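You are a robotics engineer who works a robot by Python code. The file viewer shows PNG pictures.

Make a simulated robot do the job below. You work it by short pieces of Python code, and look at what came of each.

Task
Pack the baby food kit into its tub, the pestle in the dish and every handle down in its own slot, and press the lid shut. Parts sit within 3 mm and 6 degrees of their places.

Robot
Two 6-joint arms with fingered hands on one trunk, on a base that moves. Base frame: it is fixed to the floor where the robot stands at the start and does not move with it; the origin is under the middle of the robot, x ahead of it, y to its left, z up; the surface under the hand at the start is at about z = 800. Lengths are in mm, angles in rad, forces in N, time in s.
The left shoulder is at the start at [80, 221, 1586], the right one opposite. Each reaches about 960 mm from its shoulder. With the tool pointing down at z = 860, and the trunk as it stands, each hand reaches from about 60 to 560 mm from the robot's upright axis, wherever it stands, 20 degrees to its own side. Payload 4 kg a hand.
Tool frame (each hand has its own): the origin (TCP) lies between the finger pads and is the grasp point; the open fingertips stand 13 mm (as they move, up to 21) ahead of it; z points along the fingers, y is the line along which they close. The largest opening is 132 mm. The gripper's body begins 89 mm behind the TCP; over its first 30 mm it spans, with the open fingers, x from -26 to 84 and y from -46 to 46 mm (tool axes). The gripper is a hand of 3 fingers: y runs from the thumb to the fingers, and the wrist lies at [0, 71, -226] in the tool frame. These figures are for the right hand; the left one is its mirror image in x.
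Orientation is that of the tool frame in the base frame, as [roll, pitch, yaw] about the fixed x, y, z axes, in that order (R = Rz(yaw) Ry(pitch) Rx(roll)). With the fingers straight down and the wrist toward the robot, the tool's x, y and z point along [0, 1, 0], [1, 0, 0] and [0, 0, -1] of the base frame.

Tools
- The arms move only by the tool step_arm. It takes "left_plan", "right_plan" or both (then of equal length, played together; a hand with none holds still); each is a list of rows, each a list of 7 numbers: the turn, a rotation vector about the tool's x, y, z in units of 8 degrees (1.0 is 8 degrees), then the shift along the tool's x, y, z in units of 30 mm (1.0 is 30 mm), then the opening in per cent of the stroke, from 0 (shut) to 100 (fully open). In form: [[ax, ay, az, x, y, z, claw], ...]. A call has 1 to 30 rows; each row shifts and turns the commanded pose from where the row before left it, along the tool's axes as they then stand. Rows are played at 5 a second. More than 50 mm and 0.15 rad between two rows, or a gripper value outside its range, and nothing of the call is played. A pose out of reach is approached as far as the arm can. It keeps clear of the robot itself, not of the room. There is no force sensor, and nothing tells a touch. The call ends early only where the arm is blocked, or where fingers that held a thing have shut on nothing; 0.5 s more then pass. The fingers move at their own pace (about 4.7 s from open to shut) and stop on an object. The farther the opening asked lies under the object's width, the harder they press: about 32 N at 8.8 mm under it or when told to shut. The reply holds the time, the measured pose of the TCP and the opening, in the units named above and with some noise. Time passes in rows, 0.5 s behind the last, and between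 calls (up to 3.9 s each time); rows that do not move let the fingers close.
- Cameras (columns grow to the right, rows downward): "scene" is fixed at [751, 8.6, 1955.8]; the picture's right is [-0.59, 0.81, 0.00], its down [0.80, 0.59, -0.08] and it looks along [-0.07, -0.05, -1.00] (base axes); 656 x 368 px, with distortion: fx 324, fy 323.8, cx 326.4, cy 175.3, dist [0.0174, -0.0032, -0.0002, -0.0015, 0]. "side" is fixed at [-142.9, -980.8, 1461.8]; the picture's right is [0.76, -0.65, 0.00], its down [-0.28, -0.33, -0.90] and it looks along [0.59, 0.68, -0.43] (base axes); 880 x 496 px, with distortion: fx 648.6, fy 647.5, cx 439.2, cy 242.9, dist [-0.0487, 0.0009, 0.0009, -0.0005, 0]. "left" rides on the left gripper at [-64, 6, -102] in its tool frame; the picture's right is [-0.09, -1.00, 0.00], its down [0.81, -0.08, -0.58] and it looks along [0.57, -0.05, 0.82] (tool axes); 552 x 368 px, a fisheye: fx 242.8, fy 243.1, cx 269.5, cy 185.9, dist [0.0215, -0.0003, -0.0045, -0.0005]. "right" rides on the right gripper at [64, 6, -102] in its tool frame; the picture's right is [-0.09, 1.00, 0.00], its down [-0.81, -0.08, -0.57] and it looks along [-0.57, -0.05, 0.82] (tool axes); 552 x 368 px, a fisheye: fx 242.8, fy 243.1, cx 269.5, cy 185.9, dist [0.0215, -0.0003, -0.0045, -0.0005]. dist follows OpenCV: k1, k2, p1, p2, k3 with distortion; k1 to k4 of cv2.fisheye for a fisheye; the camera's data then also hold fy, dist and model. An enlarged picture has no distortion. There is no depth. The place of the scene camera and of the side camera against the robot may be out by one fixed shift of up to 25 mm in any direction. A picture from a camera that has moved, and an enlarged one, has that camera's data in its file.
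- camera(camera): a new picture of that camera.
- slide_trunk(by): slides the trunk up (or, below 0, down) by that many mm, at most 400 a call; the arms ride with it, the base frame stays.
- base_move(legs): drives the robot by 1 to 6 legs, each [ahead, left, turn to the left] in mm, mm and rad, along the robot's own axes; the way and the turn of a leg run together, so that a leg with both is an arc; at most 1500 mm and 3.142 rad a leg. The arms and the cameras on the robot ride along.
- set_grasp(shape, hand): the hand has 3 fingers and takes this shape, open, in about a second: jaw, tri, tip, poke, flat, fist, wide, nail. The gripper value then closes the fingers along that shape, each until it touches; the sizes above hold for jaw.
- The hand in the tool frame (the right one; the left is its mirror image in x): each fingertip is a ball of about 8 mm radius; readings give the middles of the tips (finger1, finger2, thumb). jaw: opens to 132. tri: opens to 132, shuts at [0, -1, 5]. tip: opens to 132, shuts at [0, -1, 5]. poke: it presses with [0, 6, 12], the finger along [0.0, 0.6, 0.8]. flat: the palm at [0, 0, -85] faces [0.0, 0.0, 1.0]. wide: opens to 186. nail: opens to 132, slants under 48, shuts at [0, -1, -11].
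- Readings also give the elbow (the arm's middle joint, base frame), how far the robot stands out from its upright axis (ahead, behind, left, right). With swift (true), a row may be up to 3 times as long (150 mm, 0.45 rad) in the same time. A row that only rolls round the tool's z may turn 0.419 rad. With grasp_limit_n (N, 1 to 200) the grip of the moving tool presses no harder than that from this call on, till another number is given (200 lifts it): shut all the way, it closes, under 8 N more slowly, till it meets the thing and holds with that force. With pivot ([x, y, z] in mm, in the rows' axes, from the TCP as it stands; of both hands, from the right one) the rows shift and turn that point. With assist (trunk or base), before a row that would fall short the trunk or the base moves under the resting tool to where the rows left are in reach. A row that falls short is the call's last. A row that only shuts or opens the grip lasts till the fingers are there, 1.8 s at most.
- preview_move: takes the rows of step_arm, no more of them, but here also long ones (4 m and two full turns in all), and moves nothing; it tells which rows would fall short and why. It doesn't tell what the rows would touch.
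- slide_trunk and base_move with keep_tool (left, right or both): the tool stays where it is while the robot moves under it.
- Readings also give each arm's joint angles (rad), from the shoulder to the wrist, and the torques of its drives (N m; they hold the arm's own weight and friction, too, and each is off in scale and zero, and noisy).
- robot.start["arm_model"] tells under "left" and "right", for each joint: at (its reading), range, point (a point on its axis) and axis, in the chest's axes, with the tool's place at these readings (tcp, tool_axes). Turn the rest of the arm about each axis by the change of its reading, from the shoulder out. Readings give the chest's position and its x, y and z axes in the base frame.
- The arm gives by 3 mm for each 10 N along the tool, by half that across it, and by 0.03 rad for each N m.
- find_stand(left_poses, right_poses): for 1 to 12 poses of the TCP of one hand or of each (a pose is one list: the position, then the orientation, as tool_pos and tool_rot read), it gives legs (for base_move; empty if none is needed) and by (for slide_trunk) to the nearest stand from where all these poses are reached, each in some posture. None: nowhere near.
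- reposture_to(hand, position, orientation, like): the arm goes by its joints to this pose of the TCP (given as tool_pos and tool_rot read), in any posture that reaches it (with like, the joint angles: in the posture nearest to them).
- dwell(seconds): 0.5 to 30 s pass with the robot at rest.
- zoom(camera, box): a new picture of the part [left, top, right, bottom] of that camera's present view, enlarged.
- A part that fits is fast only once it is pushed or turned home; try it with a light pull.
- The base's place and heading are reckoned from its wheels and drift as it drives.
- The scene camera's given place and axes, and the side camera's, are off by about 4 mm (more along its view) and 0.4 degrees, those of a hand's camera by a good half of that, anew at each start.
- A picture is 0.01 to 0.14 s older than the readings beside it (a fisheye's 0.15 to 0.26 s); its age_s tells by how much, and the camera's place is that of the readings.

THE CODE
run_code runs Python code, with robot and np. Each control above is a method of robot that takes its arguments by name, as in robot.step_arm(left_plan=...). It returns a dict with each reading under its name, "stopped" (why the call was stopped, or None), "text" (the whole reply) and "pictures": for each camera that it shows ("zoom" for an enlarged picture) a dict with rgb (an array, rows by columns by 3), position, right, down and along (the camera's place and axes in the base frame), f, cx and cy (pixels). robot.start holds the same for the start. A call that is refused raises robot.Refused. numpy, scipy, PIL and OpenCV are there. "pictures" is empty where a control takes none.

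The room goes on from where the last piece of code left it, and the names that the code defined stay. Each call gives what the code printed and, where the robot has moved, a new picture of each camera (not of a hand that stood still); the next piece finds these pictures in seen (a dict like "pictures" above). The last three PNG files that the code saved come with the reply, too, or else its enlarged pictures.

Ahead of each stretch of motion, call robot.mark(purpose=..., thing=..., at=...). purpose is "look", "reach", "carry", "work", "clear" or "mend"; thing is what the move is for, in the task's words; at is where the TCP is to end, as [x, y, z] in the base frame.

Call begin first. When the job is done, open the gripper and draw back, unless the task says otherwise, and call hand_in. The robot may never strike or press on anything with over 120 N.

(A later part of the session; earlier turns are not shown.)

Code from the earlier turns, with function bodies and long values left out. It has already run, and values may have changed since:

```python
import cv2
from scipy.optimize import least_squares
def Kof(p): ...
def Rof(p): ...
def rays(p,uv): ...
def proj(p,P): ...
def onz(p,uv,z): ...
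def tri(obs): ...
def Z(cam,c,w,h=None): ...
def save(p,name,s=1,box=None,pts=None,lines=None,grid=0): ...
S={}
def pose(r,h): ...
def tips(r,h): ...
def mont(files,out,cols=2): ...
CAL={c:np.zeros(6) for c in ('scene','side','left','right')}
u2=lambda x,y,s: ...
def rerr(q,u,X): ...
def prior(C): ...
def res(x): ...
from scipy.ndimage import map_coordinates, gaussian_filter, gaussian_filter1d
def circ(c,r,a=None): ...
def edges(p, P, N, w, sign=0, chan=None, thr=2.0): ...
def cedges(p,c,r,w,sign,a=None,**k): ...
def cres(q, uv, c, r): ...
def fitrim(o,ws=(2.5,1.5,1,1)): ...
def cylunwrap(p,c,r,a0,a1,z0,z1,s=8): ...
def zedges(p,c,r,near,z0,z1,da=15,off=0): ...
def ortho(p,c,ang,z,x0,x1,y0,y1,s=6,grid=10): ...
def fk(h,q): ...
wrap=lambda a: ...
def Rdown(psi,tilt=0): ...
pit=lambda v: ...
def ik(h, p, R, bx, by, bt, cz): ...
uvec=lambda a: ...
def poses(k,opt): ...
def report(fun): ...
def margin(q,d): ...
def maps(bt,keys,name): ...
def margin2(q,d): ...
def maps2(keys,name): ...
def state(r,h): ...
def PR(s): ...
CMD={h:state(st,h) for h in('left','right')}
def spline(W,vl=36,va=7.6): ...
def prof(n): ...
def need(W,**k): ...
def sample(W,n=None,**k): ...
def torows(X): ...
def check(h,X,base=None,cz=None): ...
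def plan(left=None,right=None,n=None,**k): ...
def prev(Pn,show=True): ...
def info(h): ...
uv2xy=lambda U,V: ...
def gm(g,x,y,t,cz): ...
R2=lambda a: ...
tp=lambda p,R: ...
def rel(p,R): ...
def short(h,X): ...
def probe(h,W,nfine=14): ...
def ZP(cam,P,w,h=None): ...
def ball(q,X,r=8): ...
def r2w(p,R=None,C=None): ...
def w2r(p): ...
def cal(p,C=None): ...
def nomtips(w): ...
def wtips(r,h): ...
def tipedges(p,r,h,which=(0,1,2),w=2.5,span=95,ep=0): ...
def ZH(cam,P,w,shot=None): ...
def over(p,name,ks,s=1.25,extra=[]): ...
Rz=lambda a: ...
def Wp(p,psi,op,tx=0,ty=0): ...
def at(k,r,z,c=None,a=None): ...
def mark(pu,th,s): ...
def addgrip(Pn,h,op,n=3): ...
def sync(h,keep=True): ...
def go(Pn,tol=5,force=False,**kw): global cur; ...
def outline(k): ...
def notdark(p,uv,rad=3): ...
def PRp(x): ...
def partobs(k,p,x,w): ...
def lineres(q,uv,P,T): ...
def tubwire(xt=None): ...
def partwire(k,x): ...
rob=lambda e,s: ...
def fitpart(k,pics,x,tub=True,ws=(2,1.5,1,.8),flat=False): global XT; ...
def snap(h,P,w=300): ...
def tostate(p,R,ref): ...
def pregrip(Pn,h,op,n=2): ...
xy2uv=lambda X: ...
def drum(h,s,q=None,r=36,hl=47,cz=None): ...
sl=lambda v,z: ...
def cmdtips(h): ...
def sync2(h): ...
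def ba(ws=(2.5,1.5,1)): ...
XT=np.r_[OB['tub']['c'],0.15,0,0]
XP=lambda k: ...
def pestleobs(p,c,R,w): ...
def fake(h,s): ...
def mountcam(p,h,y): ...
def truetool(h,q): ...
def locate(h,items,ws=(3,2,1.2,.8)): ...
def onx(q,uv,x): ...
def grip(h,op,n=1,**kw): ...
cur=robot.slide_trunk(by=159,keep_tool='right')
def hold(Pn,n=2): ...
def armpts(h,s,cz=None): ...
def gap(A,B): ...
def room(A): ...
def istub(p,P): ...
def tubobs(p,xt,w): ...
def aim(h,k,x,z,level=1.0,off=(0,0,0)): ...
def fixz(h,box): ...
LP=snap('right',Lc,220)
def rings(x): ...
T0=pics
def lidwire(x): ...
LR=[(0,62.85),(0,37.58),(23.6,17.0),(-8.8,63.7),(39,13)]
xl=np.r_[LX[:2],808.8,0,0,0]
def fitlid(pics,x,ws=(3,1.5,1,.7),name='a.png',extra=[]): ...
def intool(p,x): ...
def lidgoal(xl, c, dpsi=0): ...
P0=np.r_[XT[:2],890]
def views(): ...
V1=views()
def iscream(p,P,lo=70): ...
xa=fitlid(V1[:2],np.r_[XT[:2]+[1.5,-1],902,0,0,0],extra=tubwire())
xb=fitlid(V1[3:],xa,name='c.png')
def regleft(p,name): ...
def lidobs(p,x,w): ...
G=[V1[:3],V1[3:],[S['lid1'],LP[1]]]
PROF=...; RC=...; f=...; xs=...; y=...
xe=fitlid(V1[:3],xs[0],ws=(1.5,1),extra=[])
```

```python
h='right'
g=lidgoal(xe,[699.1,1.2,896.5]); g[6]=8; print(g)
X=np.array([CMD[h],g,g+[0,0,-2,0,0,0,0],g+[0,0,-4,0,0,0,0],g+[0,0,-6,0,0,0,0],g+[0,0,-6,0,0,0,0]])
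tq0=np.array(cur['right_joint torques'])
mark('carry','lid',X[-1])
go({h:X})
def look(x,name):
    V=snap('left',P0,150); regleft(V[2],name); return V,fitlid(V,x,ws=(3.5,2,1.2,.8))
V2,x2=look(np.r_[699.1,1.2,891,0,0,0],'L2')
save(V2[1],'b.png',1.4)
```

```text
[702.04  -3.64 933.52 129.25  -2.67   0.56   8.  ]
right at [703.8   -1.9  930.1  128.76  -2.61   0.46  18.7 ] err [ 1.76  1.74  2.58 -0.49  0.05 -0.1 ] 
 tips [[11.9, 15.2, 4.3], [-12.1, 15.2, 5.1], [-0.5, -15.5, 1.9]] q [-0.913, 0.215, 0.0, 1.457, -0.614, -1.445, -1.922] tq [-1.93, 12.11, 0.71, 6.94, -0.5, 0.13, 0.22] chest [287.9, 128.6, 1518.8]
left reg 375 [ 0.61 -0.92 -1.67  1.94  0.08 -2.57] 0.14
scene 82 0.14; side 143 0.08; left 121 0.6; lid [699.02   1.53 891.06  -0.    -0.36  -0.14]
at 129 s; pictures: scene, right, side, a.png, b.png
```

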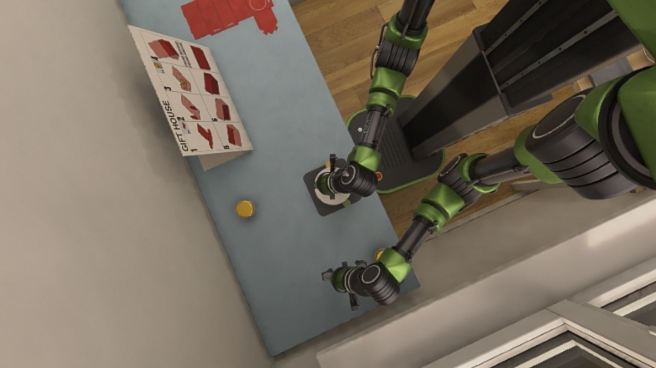

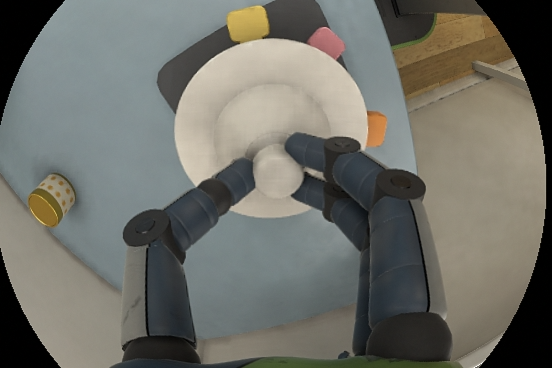

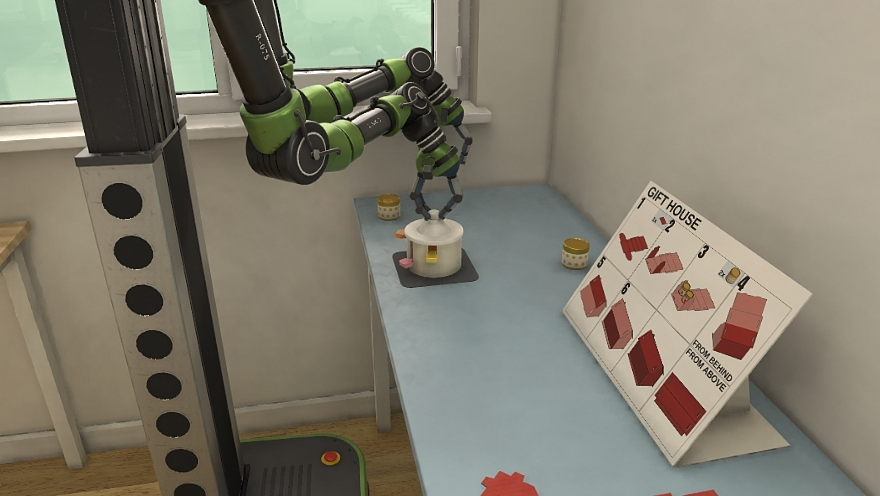

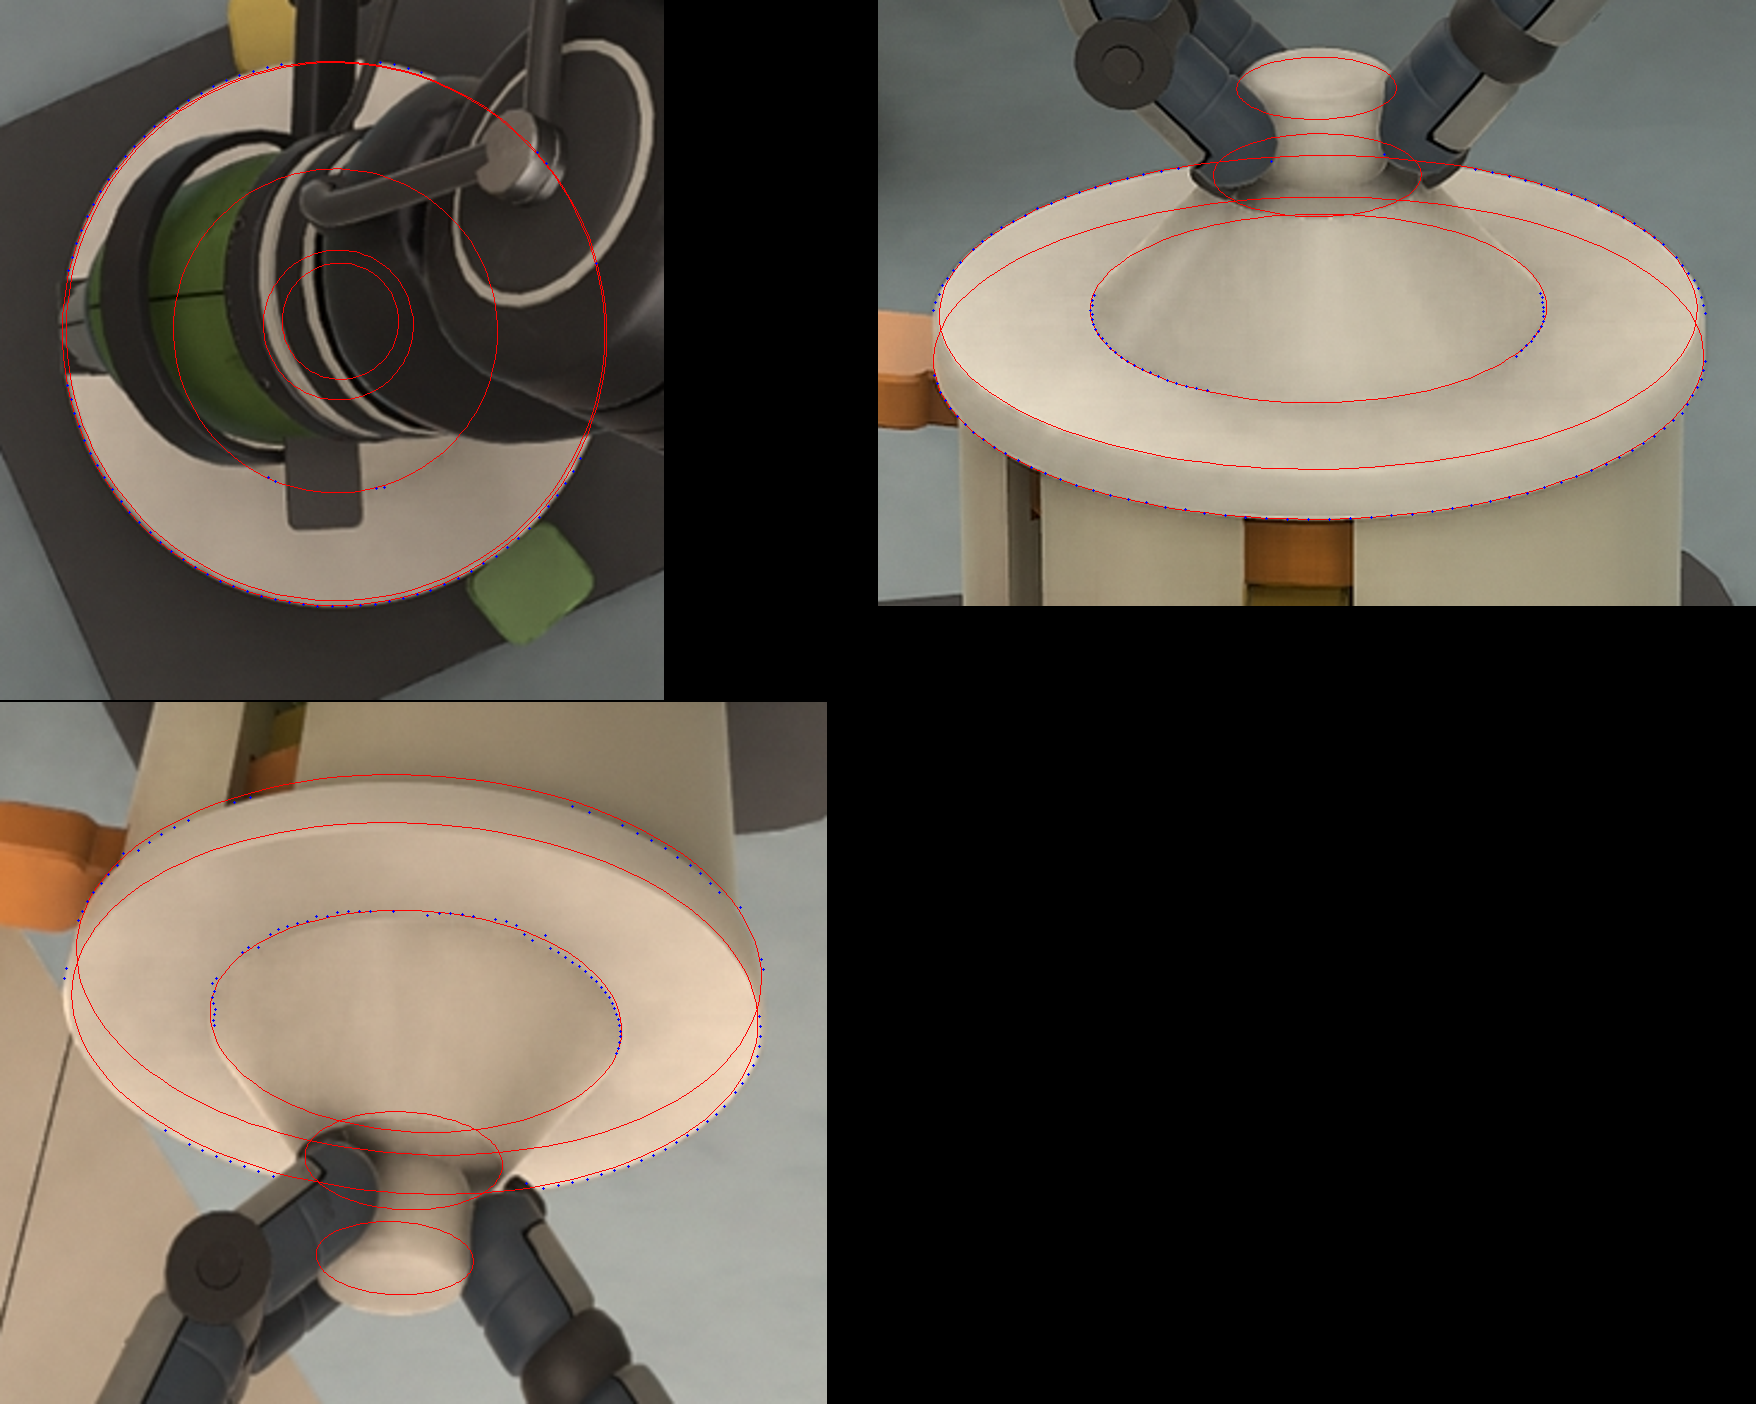

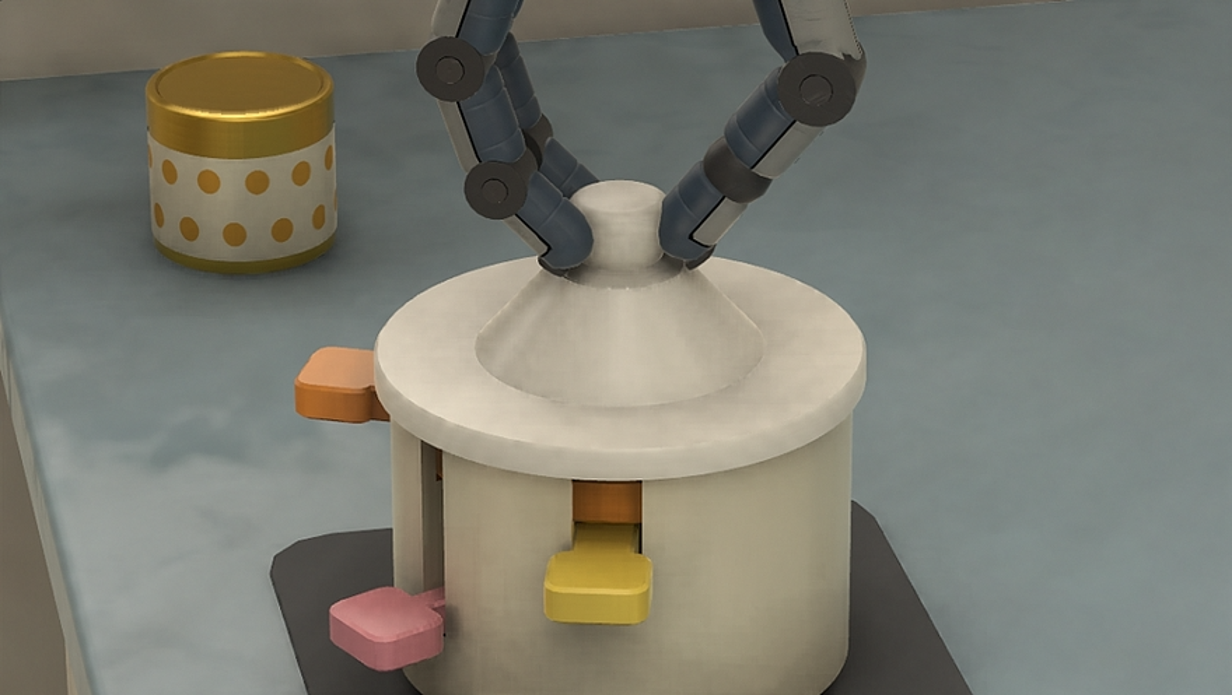

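```python
h='right'
zset=CMD[h][2]; s=CMD[h].copy()
X=np.array([s+[0,0,-d,0,0,0,0] for d in (0,3,6,9,12,15,15,15)])
mark('work','lid',X[-1])
go({h:X})
print('dtq',np.array(cur['right_joint torques'])-tq0)
V3,x3=look(np.r_[699.1,1.2,888,0,0,0],'L3')
save(V3[1],'b.png',1.4)
```

```text
STOPPED/OFF None
right at [704.1   -2.7  925.1  128.93  -2.84   0.29  19.5 ] err [ 2.06  0.94 12.58 -0.32 -0.17 -0.27] 
 tips [[11.9, 14.8, 3.2], [-12.1, 15.2, 5.1], [-0.5, -15.5, 1.9]] q [-0.908, 0.222, 0.0, 1.435, -0.609, -1.428, -1.918] tq [-1.58, 4.14, 0.75, -0.91, 1.3, 1.17, 0.77] chest [283.1, 127.9, 1519.7]
dtq [ 0.63 -7.79 -0.04 -7.99  1.89  1.18  0.62]
left reg 375 [-0.46 -0.36 -1.68  0.15 -4.62 -2.24] 0.2
scene 87 0.15; side 137 0.09; left 132 0.11; lid [699.19   1.21 888.22   0.    -0.     0.01]
at 131 s; pictures: scene, right, side, a.png, b.png
```

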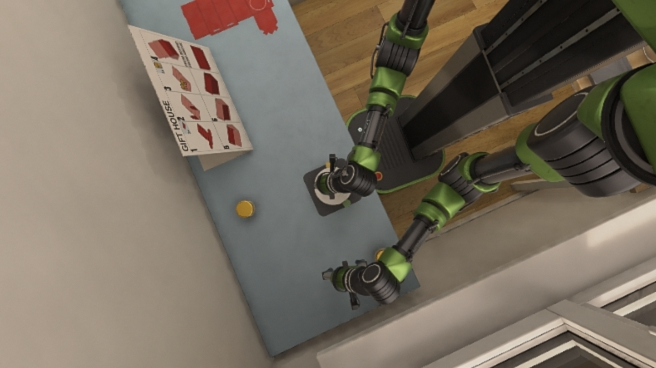

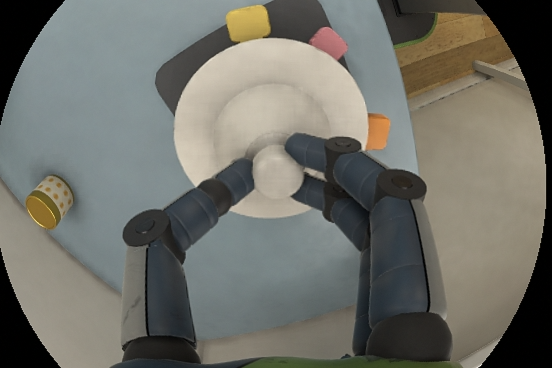

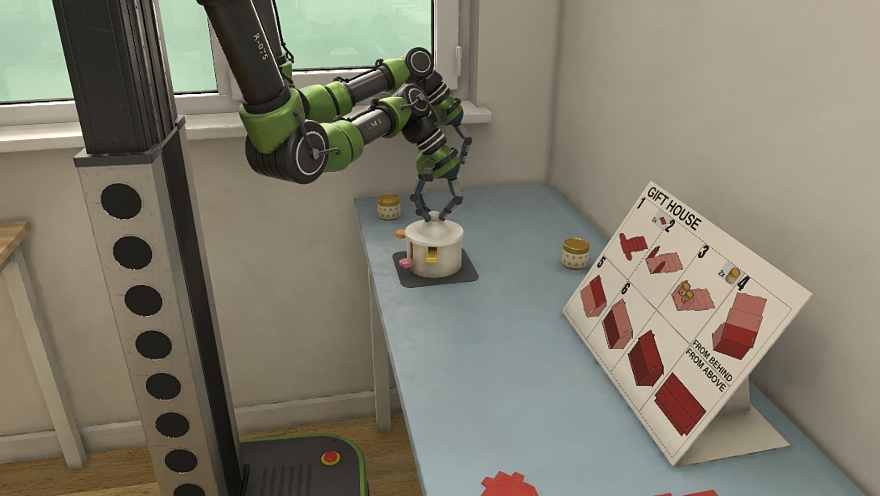

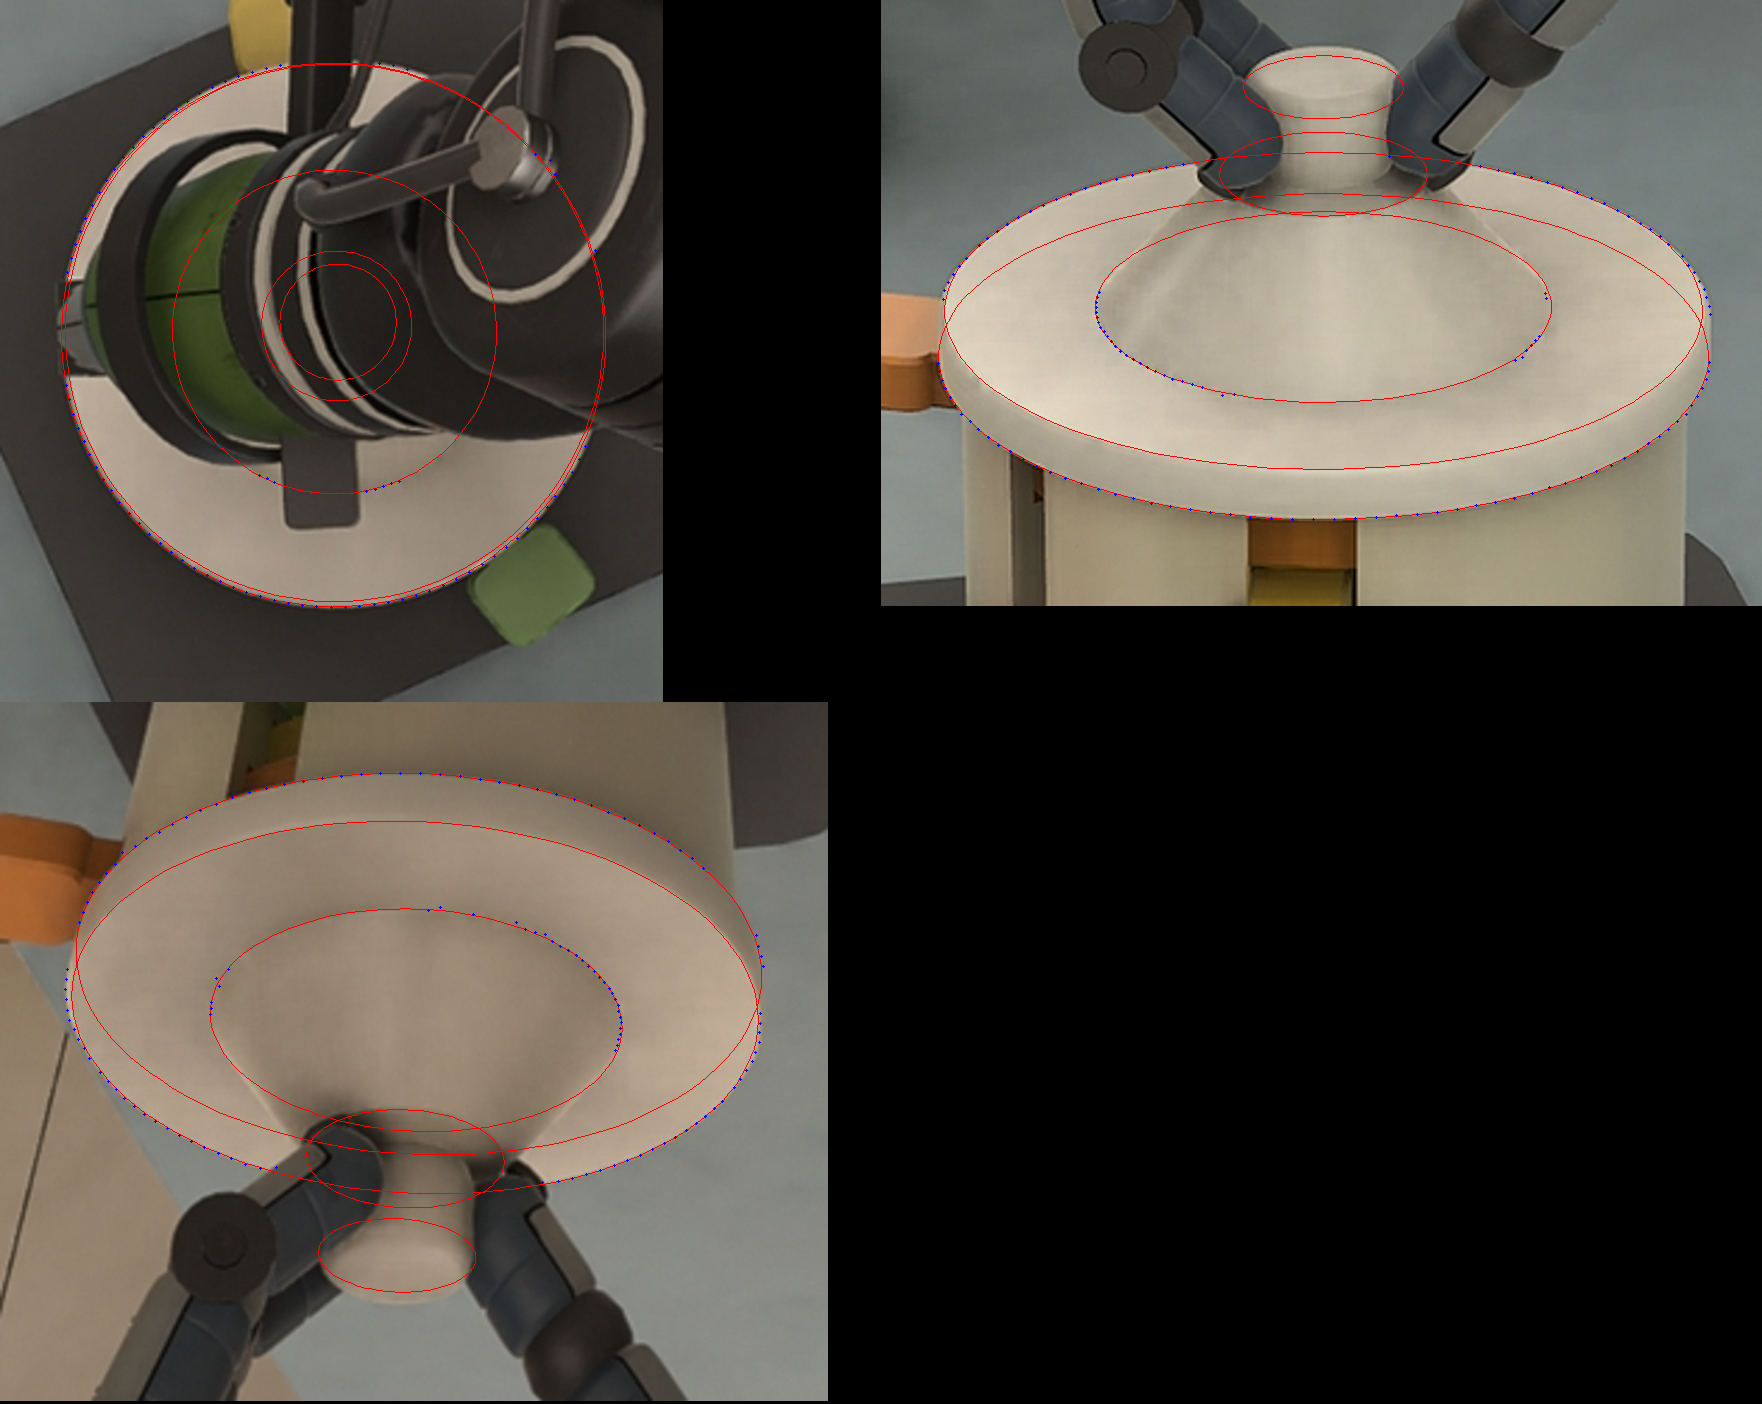

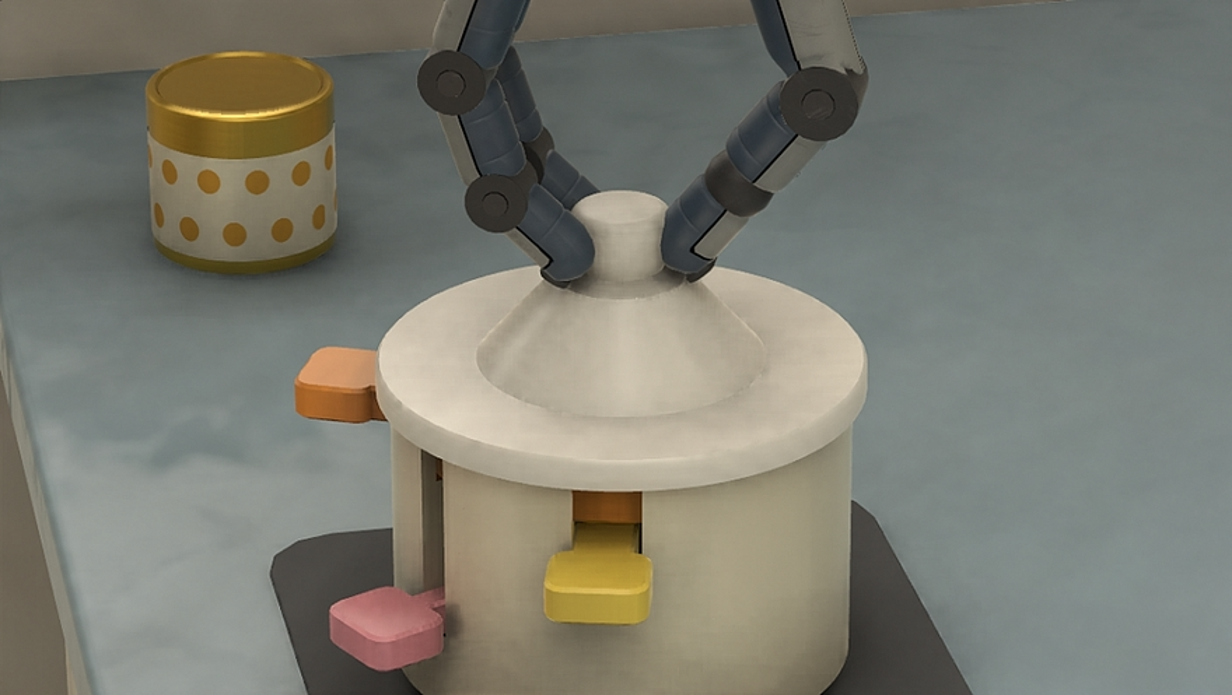

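```python
h='right'; s=CMD[h].copy()
def atz(z): a=s.copy(); a[2]=z; return a
X=np.array([s]+[atz(zset-d) for d in (18,21,21,21,14,7,3,1.5,0,0,0)])
mark('work','lid',X[-1])
go({h:X},tol=16)
print('dtq',np.array(cur['right_joint torques'])-tq0)
V4,x4=look(np.r_[699.1,1.2,890,0,0,0],'L4')
save(V4[1],'b.png',1.4)
def shift(a,b,box):
    A,B=[np.array(p['rgb'],np.float32).mean(2)[box[1]:box[3],box[0]:box[2]] for p in (a,b)]
    M=np.eye(2,3,dtype=np.float32); cc,M=cv2.findTransformECC(A,B,M,cv2.MOTION_TRANSLATION,(3,200,1e-6),None,7); return M[:,2].round(2),round(cc,3)
for nm,b in (('yellow',(375,380,480,460)),('pink',(225,405,330,490)),('orange',(200,235,262,310)),('jar',(95,30,250,200))): print(nm,shift(V3[1],V4[1],b),'px; 2.5 px = 1 mm of height')
```

```text
right at [703.4   -1.7  927.9  128.81  -2.67   0.63  18.2 ] err [ 1.36  1.94  0.38 -0.44 -0.    0.07] 
 tips [[12.3, 15.5, 4.6], [-11.9, 14.2, 4.8], [-0.5, -15.5, 1.9]] q [-0.913, 0.215, 0.0, 1.454, -0.614, -1.442, -1.92] tq [-2.76, 14.5, 0.51, 9.77, -0.75, 0.07, 0.15] chest [288.8, 127.5, 1519.9]
dtq [-0.55  2.57 -0.28  2.69 -0.16  0.08  0.  ]
left reg 375 [-0.23 -0.2  -1.85  0.3  -2.59 -1.11] 0.1
scene 84 0.14; side 144 0.09; left 133 0.12; lid [699.14   1.59 888.44   0.    -0.12  -0.12]
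yellow (array([-0.66, -1.13], dtype=float32), 0.993) px; 2.5 px = 1 mm of height
pink (array([-0.21, -0.44], dtype=float32), 0.987) px; 2.5 px = 1 mm of height
orange (array([-0.78, -0.07], dtype=float32), 0.997) px; 2.5 px = 1 mm of height
jar (array([-0.01, -0.01], dtype=float32), 1.0) px; 2.5 px = 1 mm of height
at 133 s; pictures: scene, side, a.png, b.png
```

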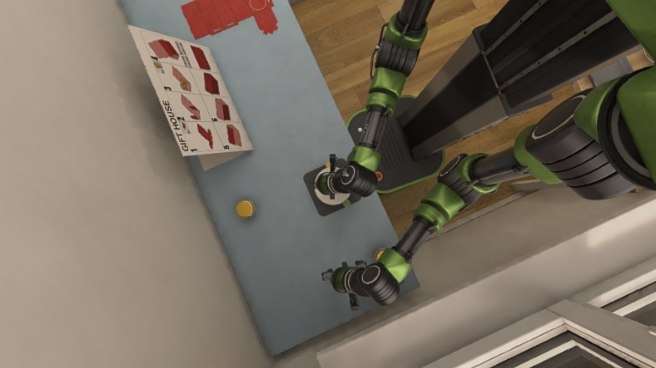

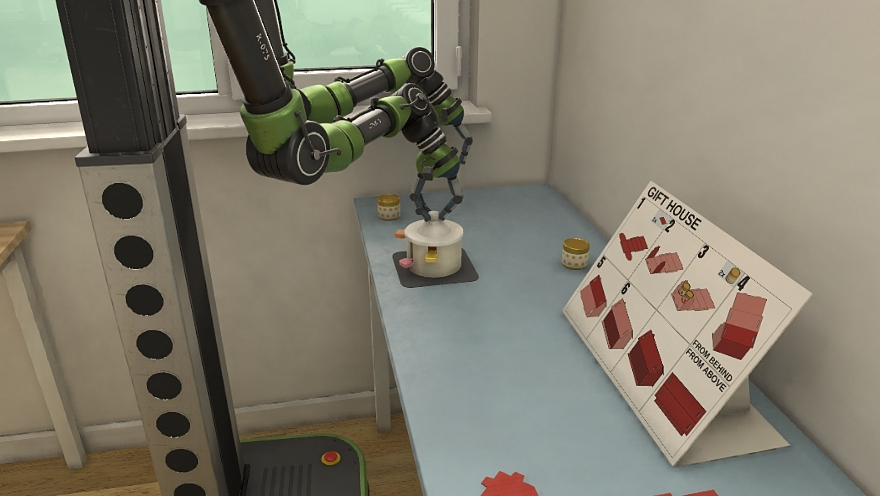

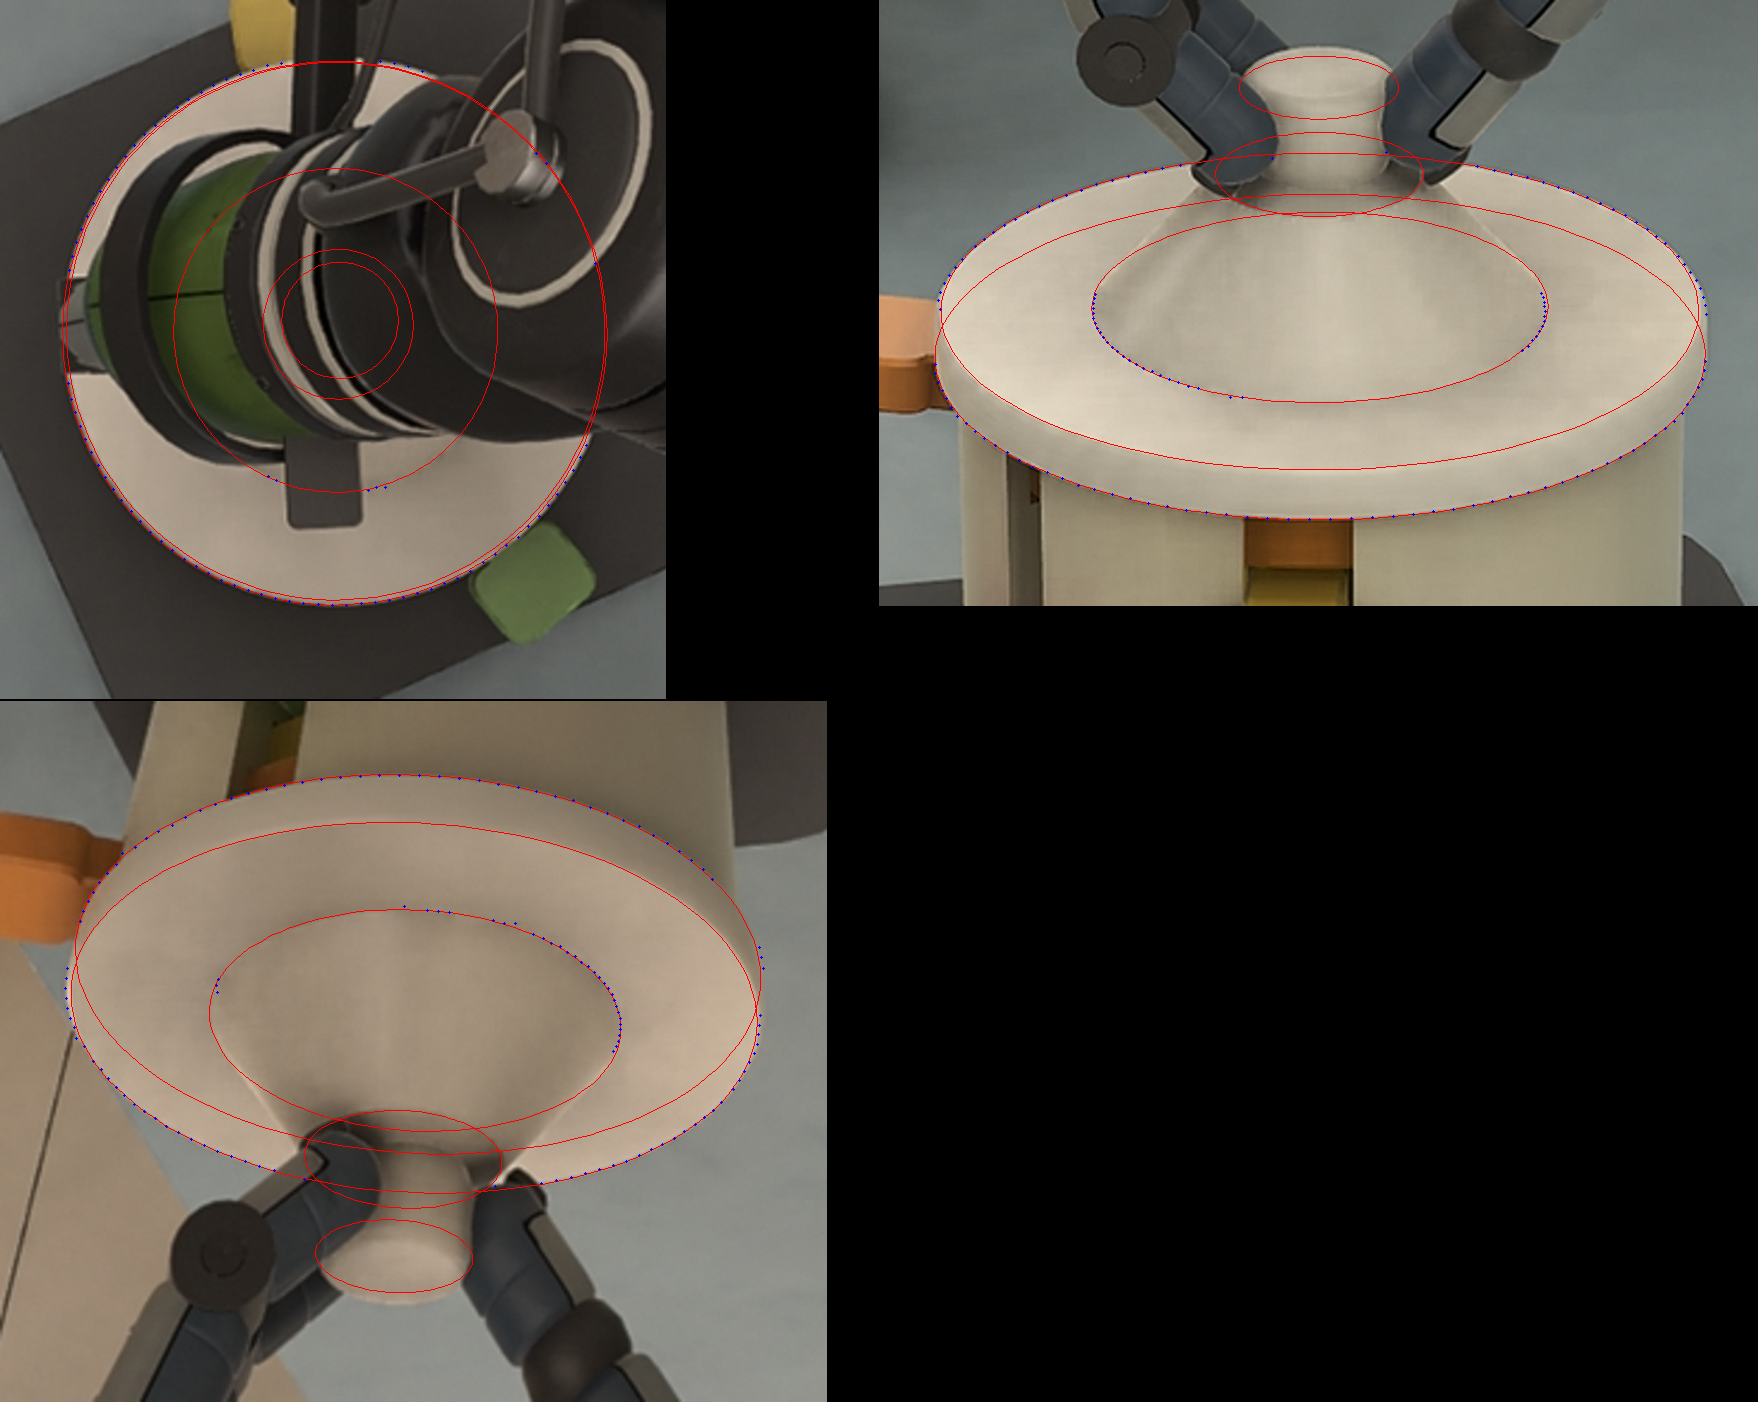

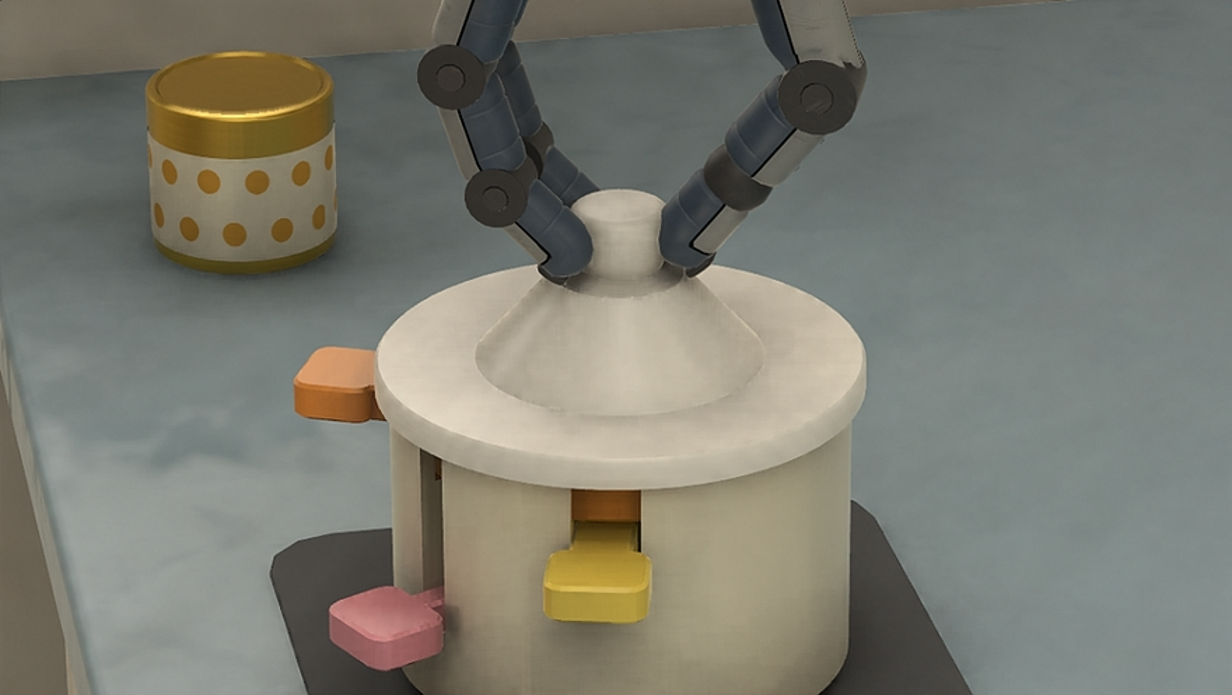

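```python
h='right'; s=CMD[h].copy()
X=np.array([s]+[atz(zset+d) for d in (1.3,2.5,2.5,2.5)])
mark('work','lid',X[-1])
go({h:X})
print('dtq',np.array(cur['right_joint torques'])-tq0)
V5,x5=look(np.r_[699.1,1.5,890.5,0,0,0],'L5')
save(V5[1],'b.png',1.4)
for nm,b in (('yellow',(375,380,480,460)),('pink',(225,405,330,490)),('orange',(200,235,262,310)),('lid',(520,185,625,280)),('jar',(95,30,250,200))): print(nm,shift(V3[1],V5[1],b),'px; 2.5 px = 1 mm of height')
```

```text
right at [703.5   -3.9  928.5  128.81  -2.67   0.46  18.  ] err [ 1.46 -0.26 -1.52 -0.44 -0.   -0.1 ] 
 tips [[12.3, 15.5, 4.6], [-12.2, 15.6, 4.7], [-0.5, -15.5, 1.9]] q [-0.913, 0.215, 0.0, 1.461, -0.616, -1.447, -1.923] tq [-2.0, 16.39, 0.53, 9.99, -0.97, 0.11, 0.09] chest [288.8, 127.4, 1520.0]
dtq [ 0.21  4.46 -0.26  2.91 -0.38  0.12 -0.06]
left reg 375 [-0.28 -0.96 -0.56  2.44 -6.86 -4.36] 0.2
scene 85 0.19; side 109 0.18; left 108 0.34; lid [699.53   1.51 889.78  -0.    -1.42   0.16]
yellow (array([ 1.45, -7.39], dtype=float32), 0.898) px; 2.5 px = 1 mm of height
pink (array([ 2.54, -4.56], dtype=float32), 0.996) px; 2.5 px = 1 mm of height
orange (array([ 1.17, -3.59], dtype=float32), 0.992) px; 2.5 px = 1 mm of height
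lid (array([ 0.94, -7.63], dtype=float32), 0.966) px; 2.5 px = 1 mm of height
jar (array([-0.02, -0.01], dtype=float32), 1.0) px; 2.5 px = 1 mm of height
at 134 s; pictures: scene, side, a.png, b.png
```

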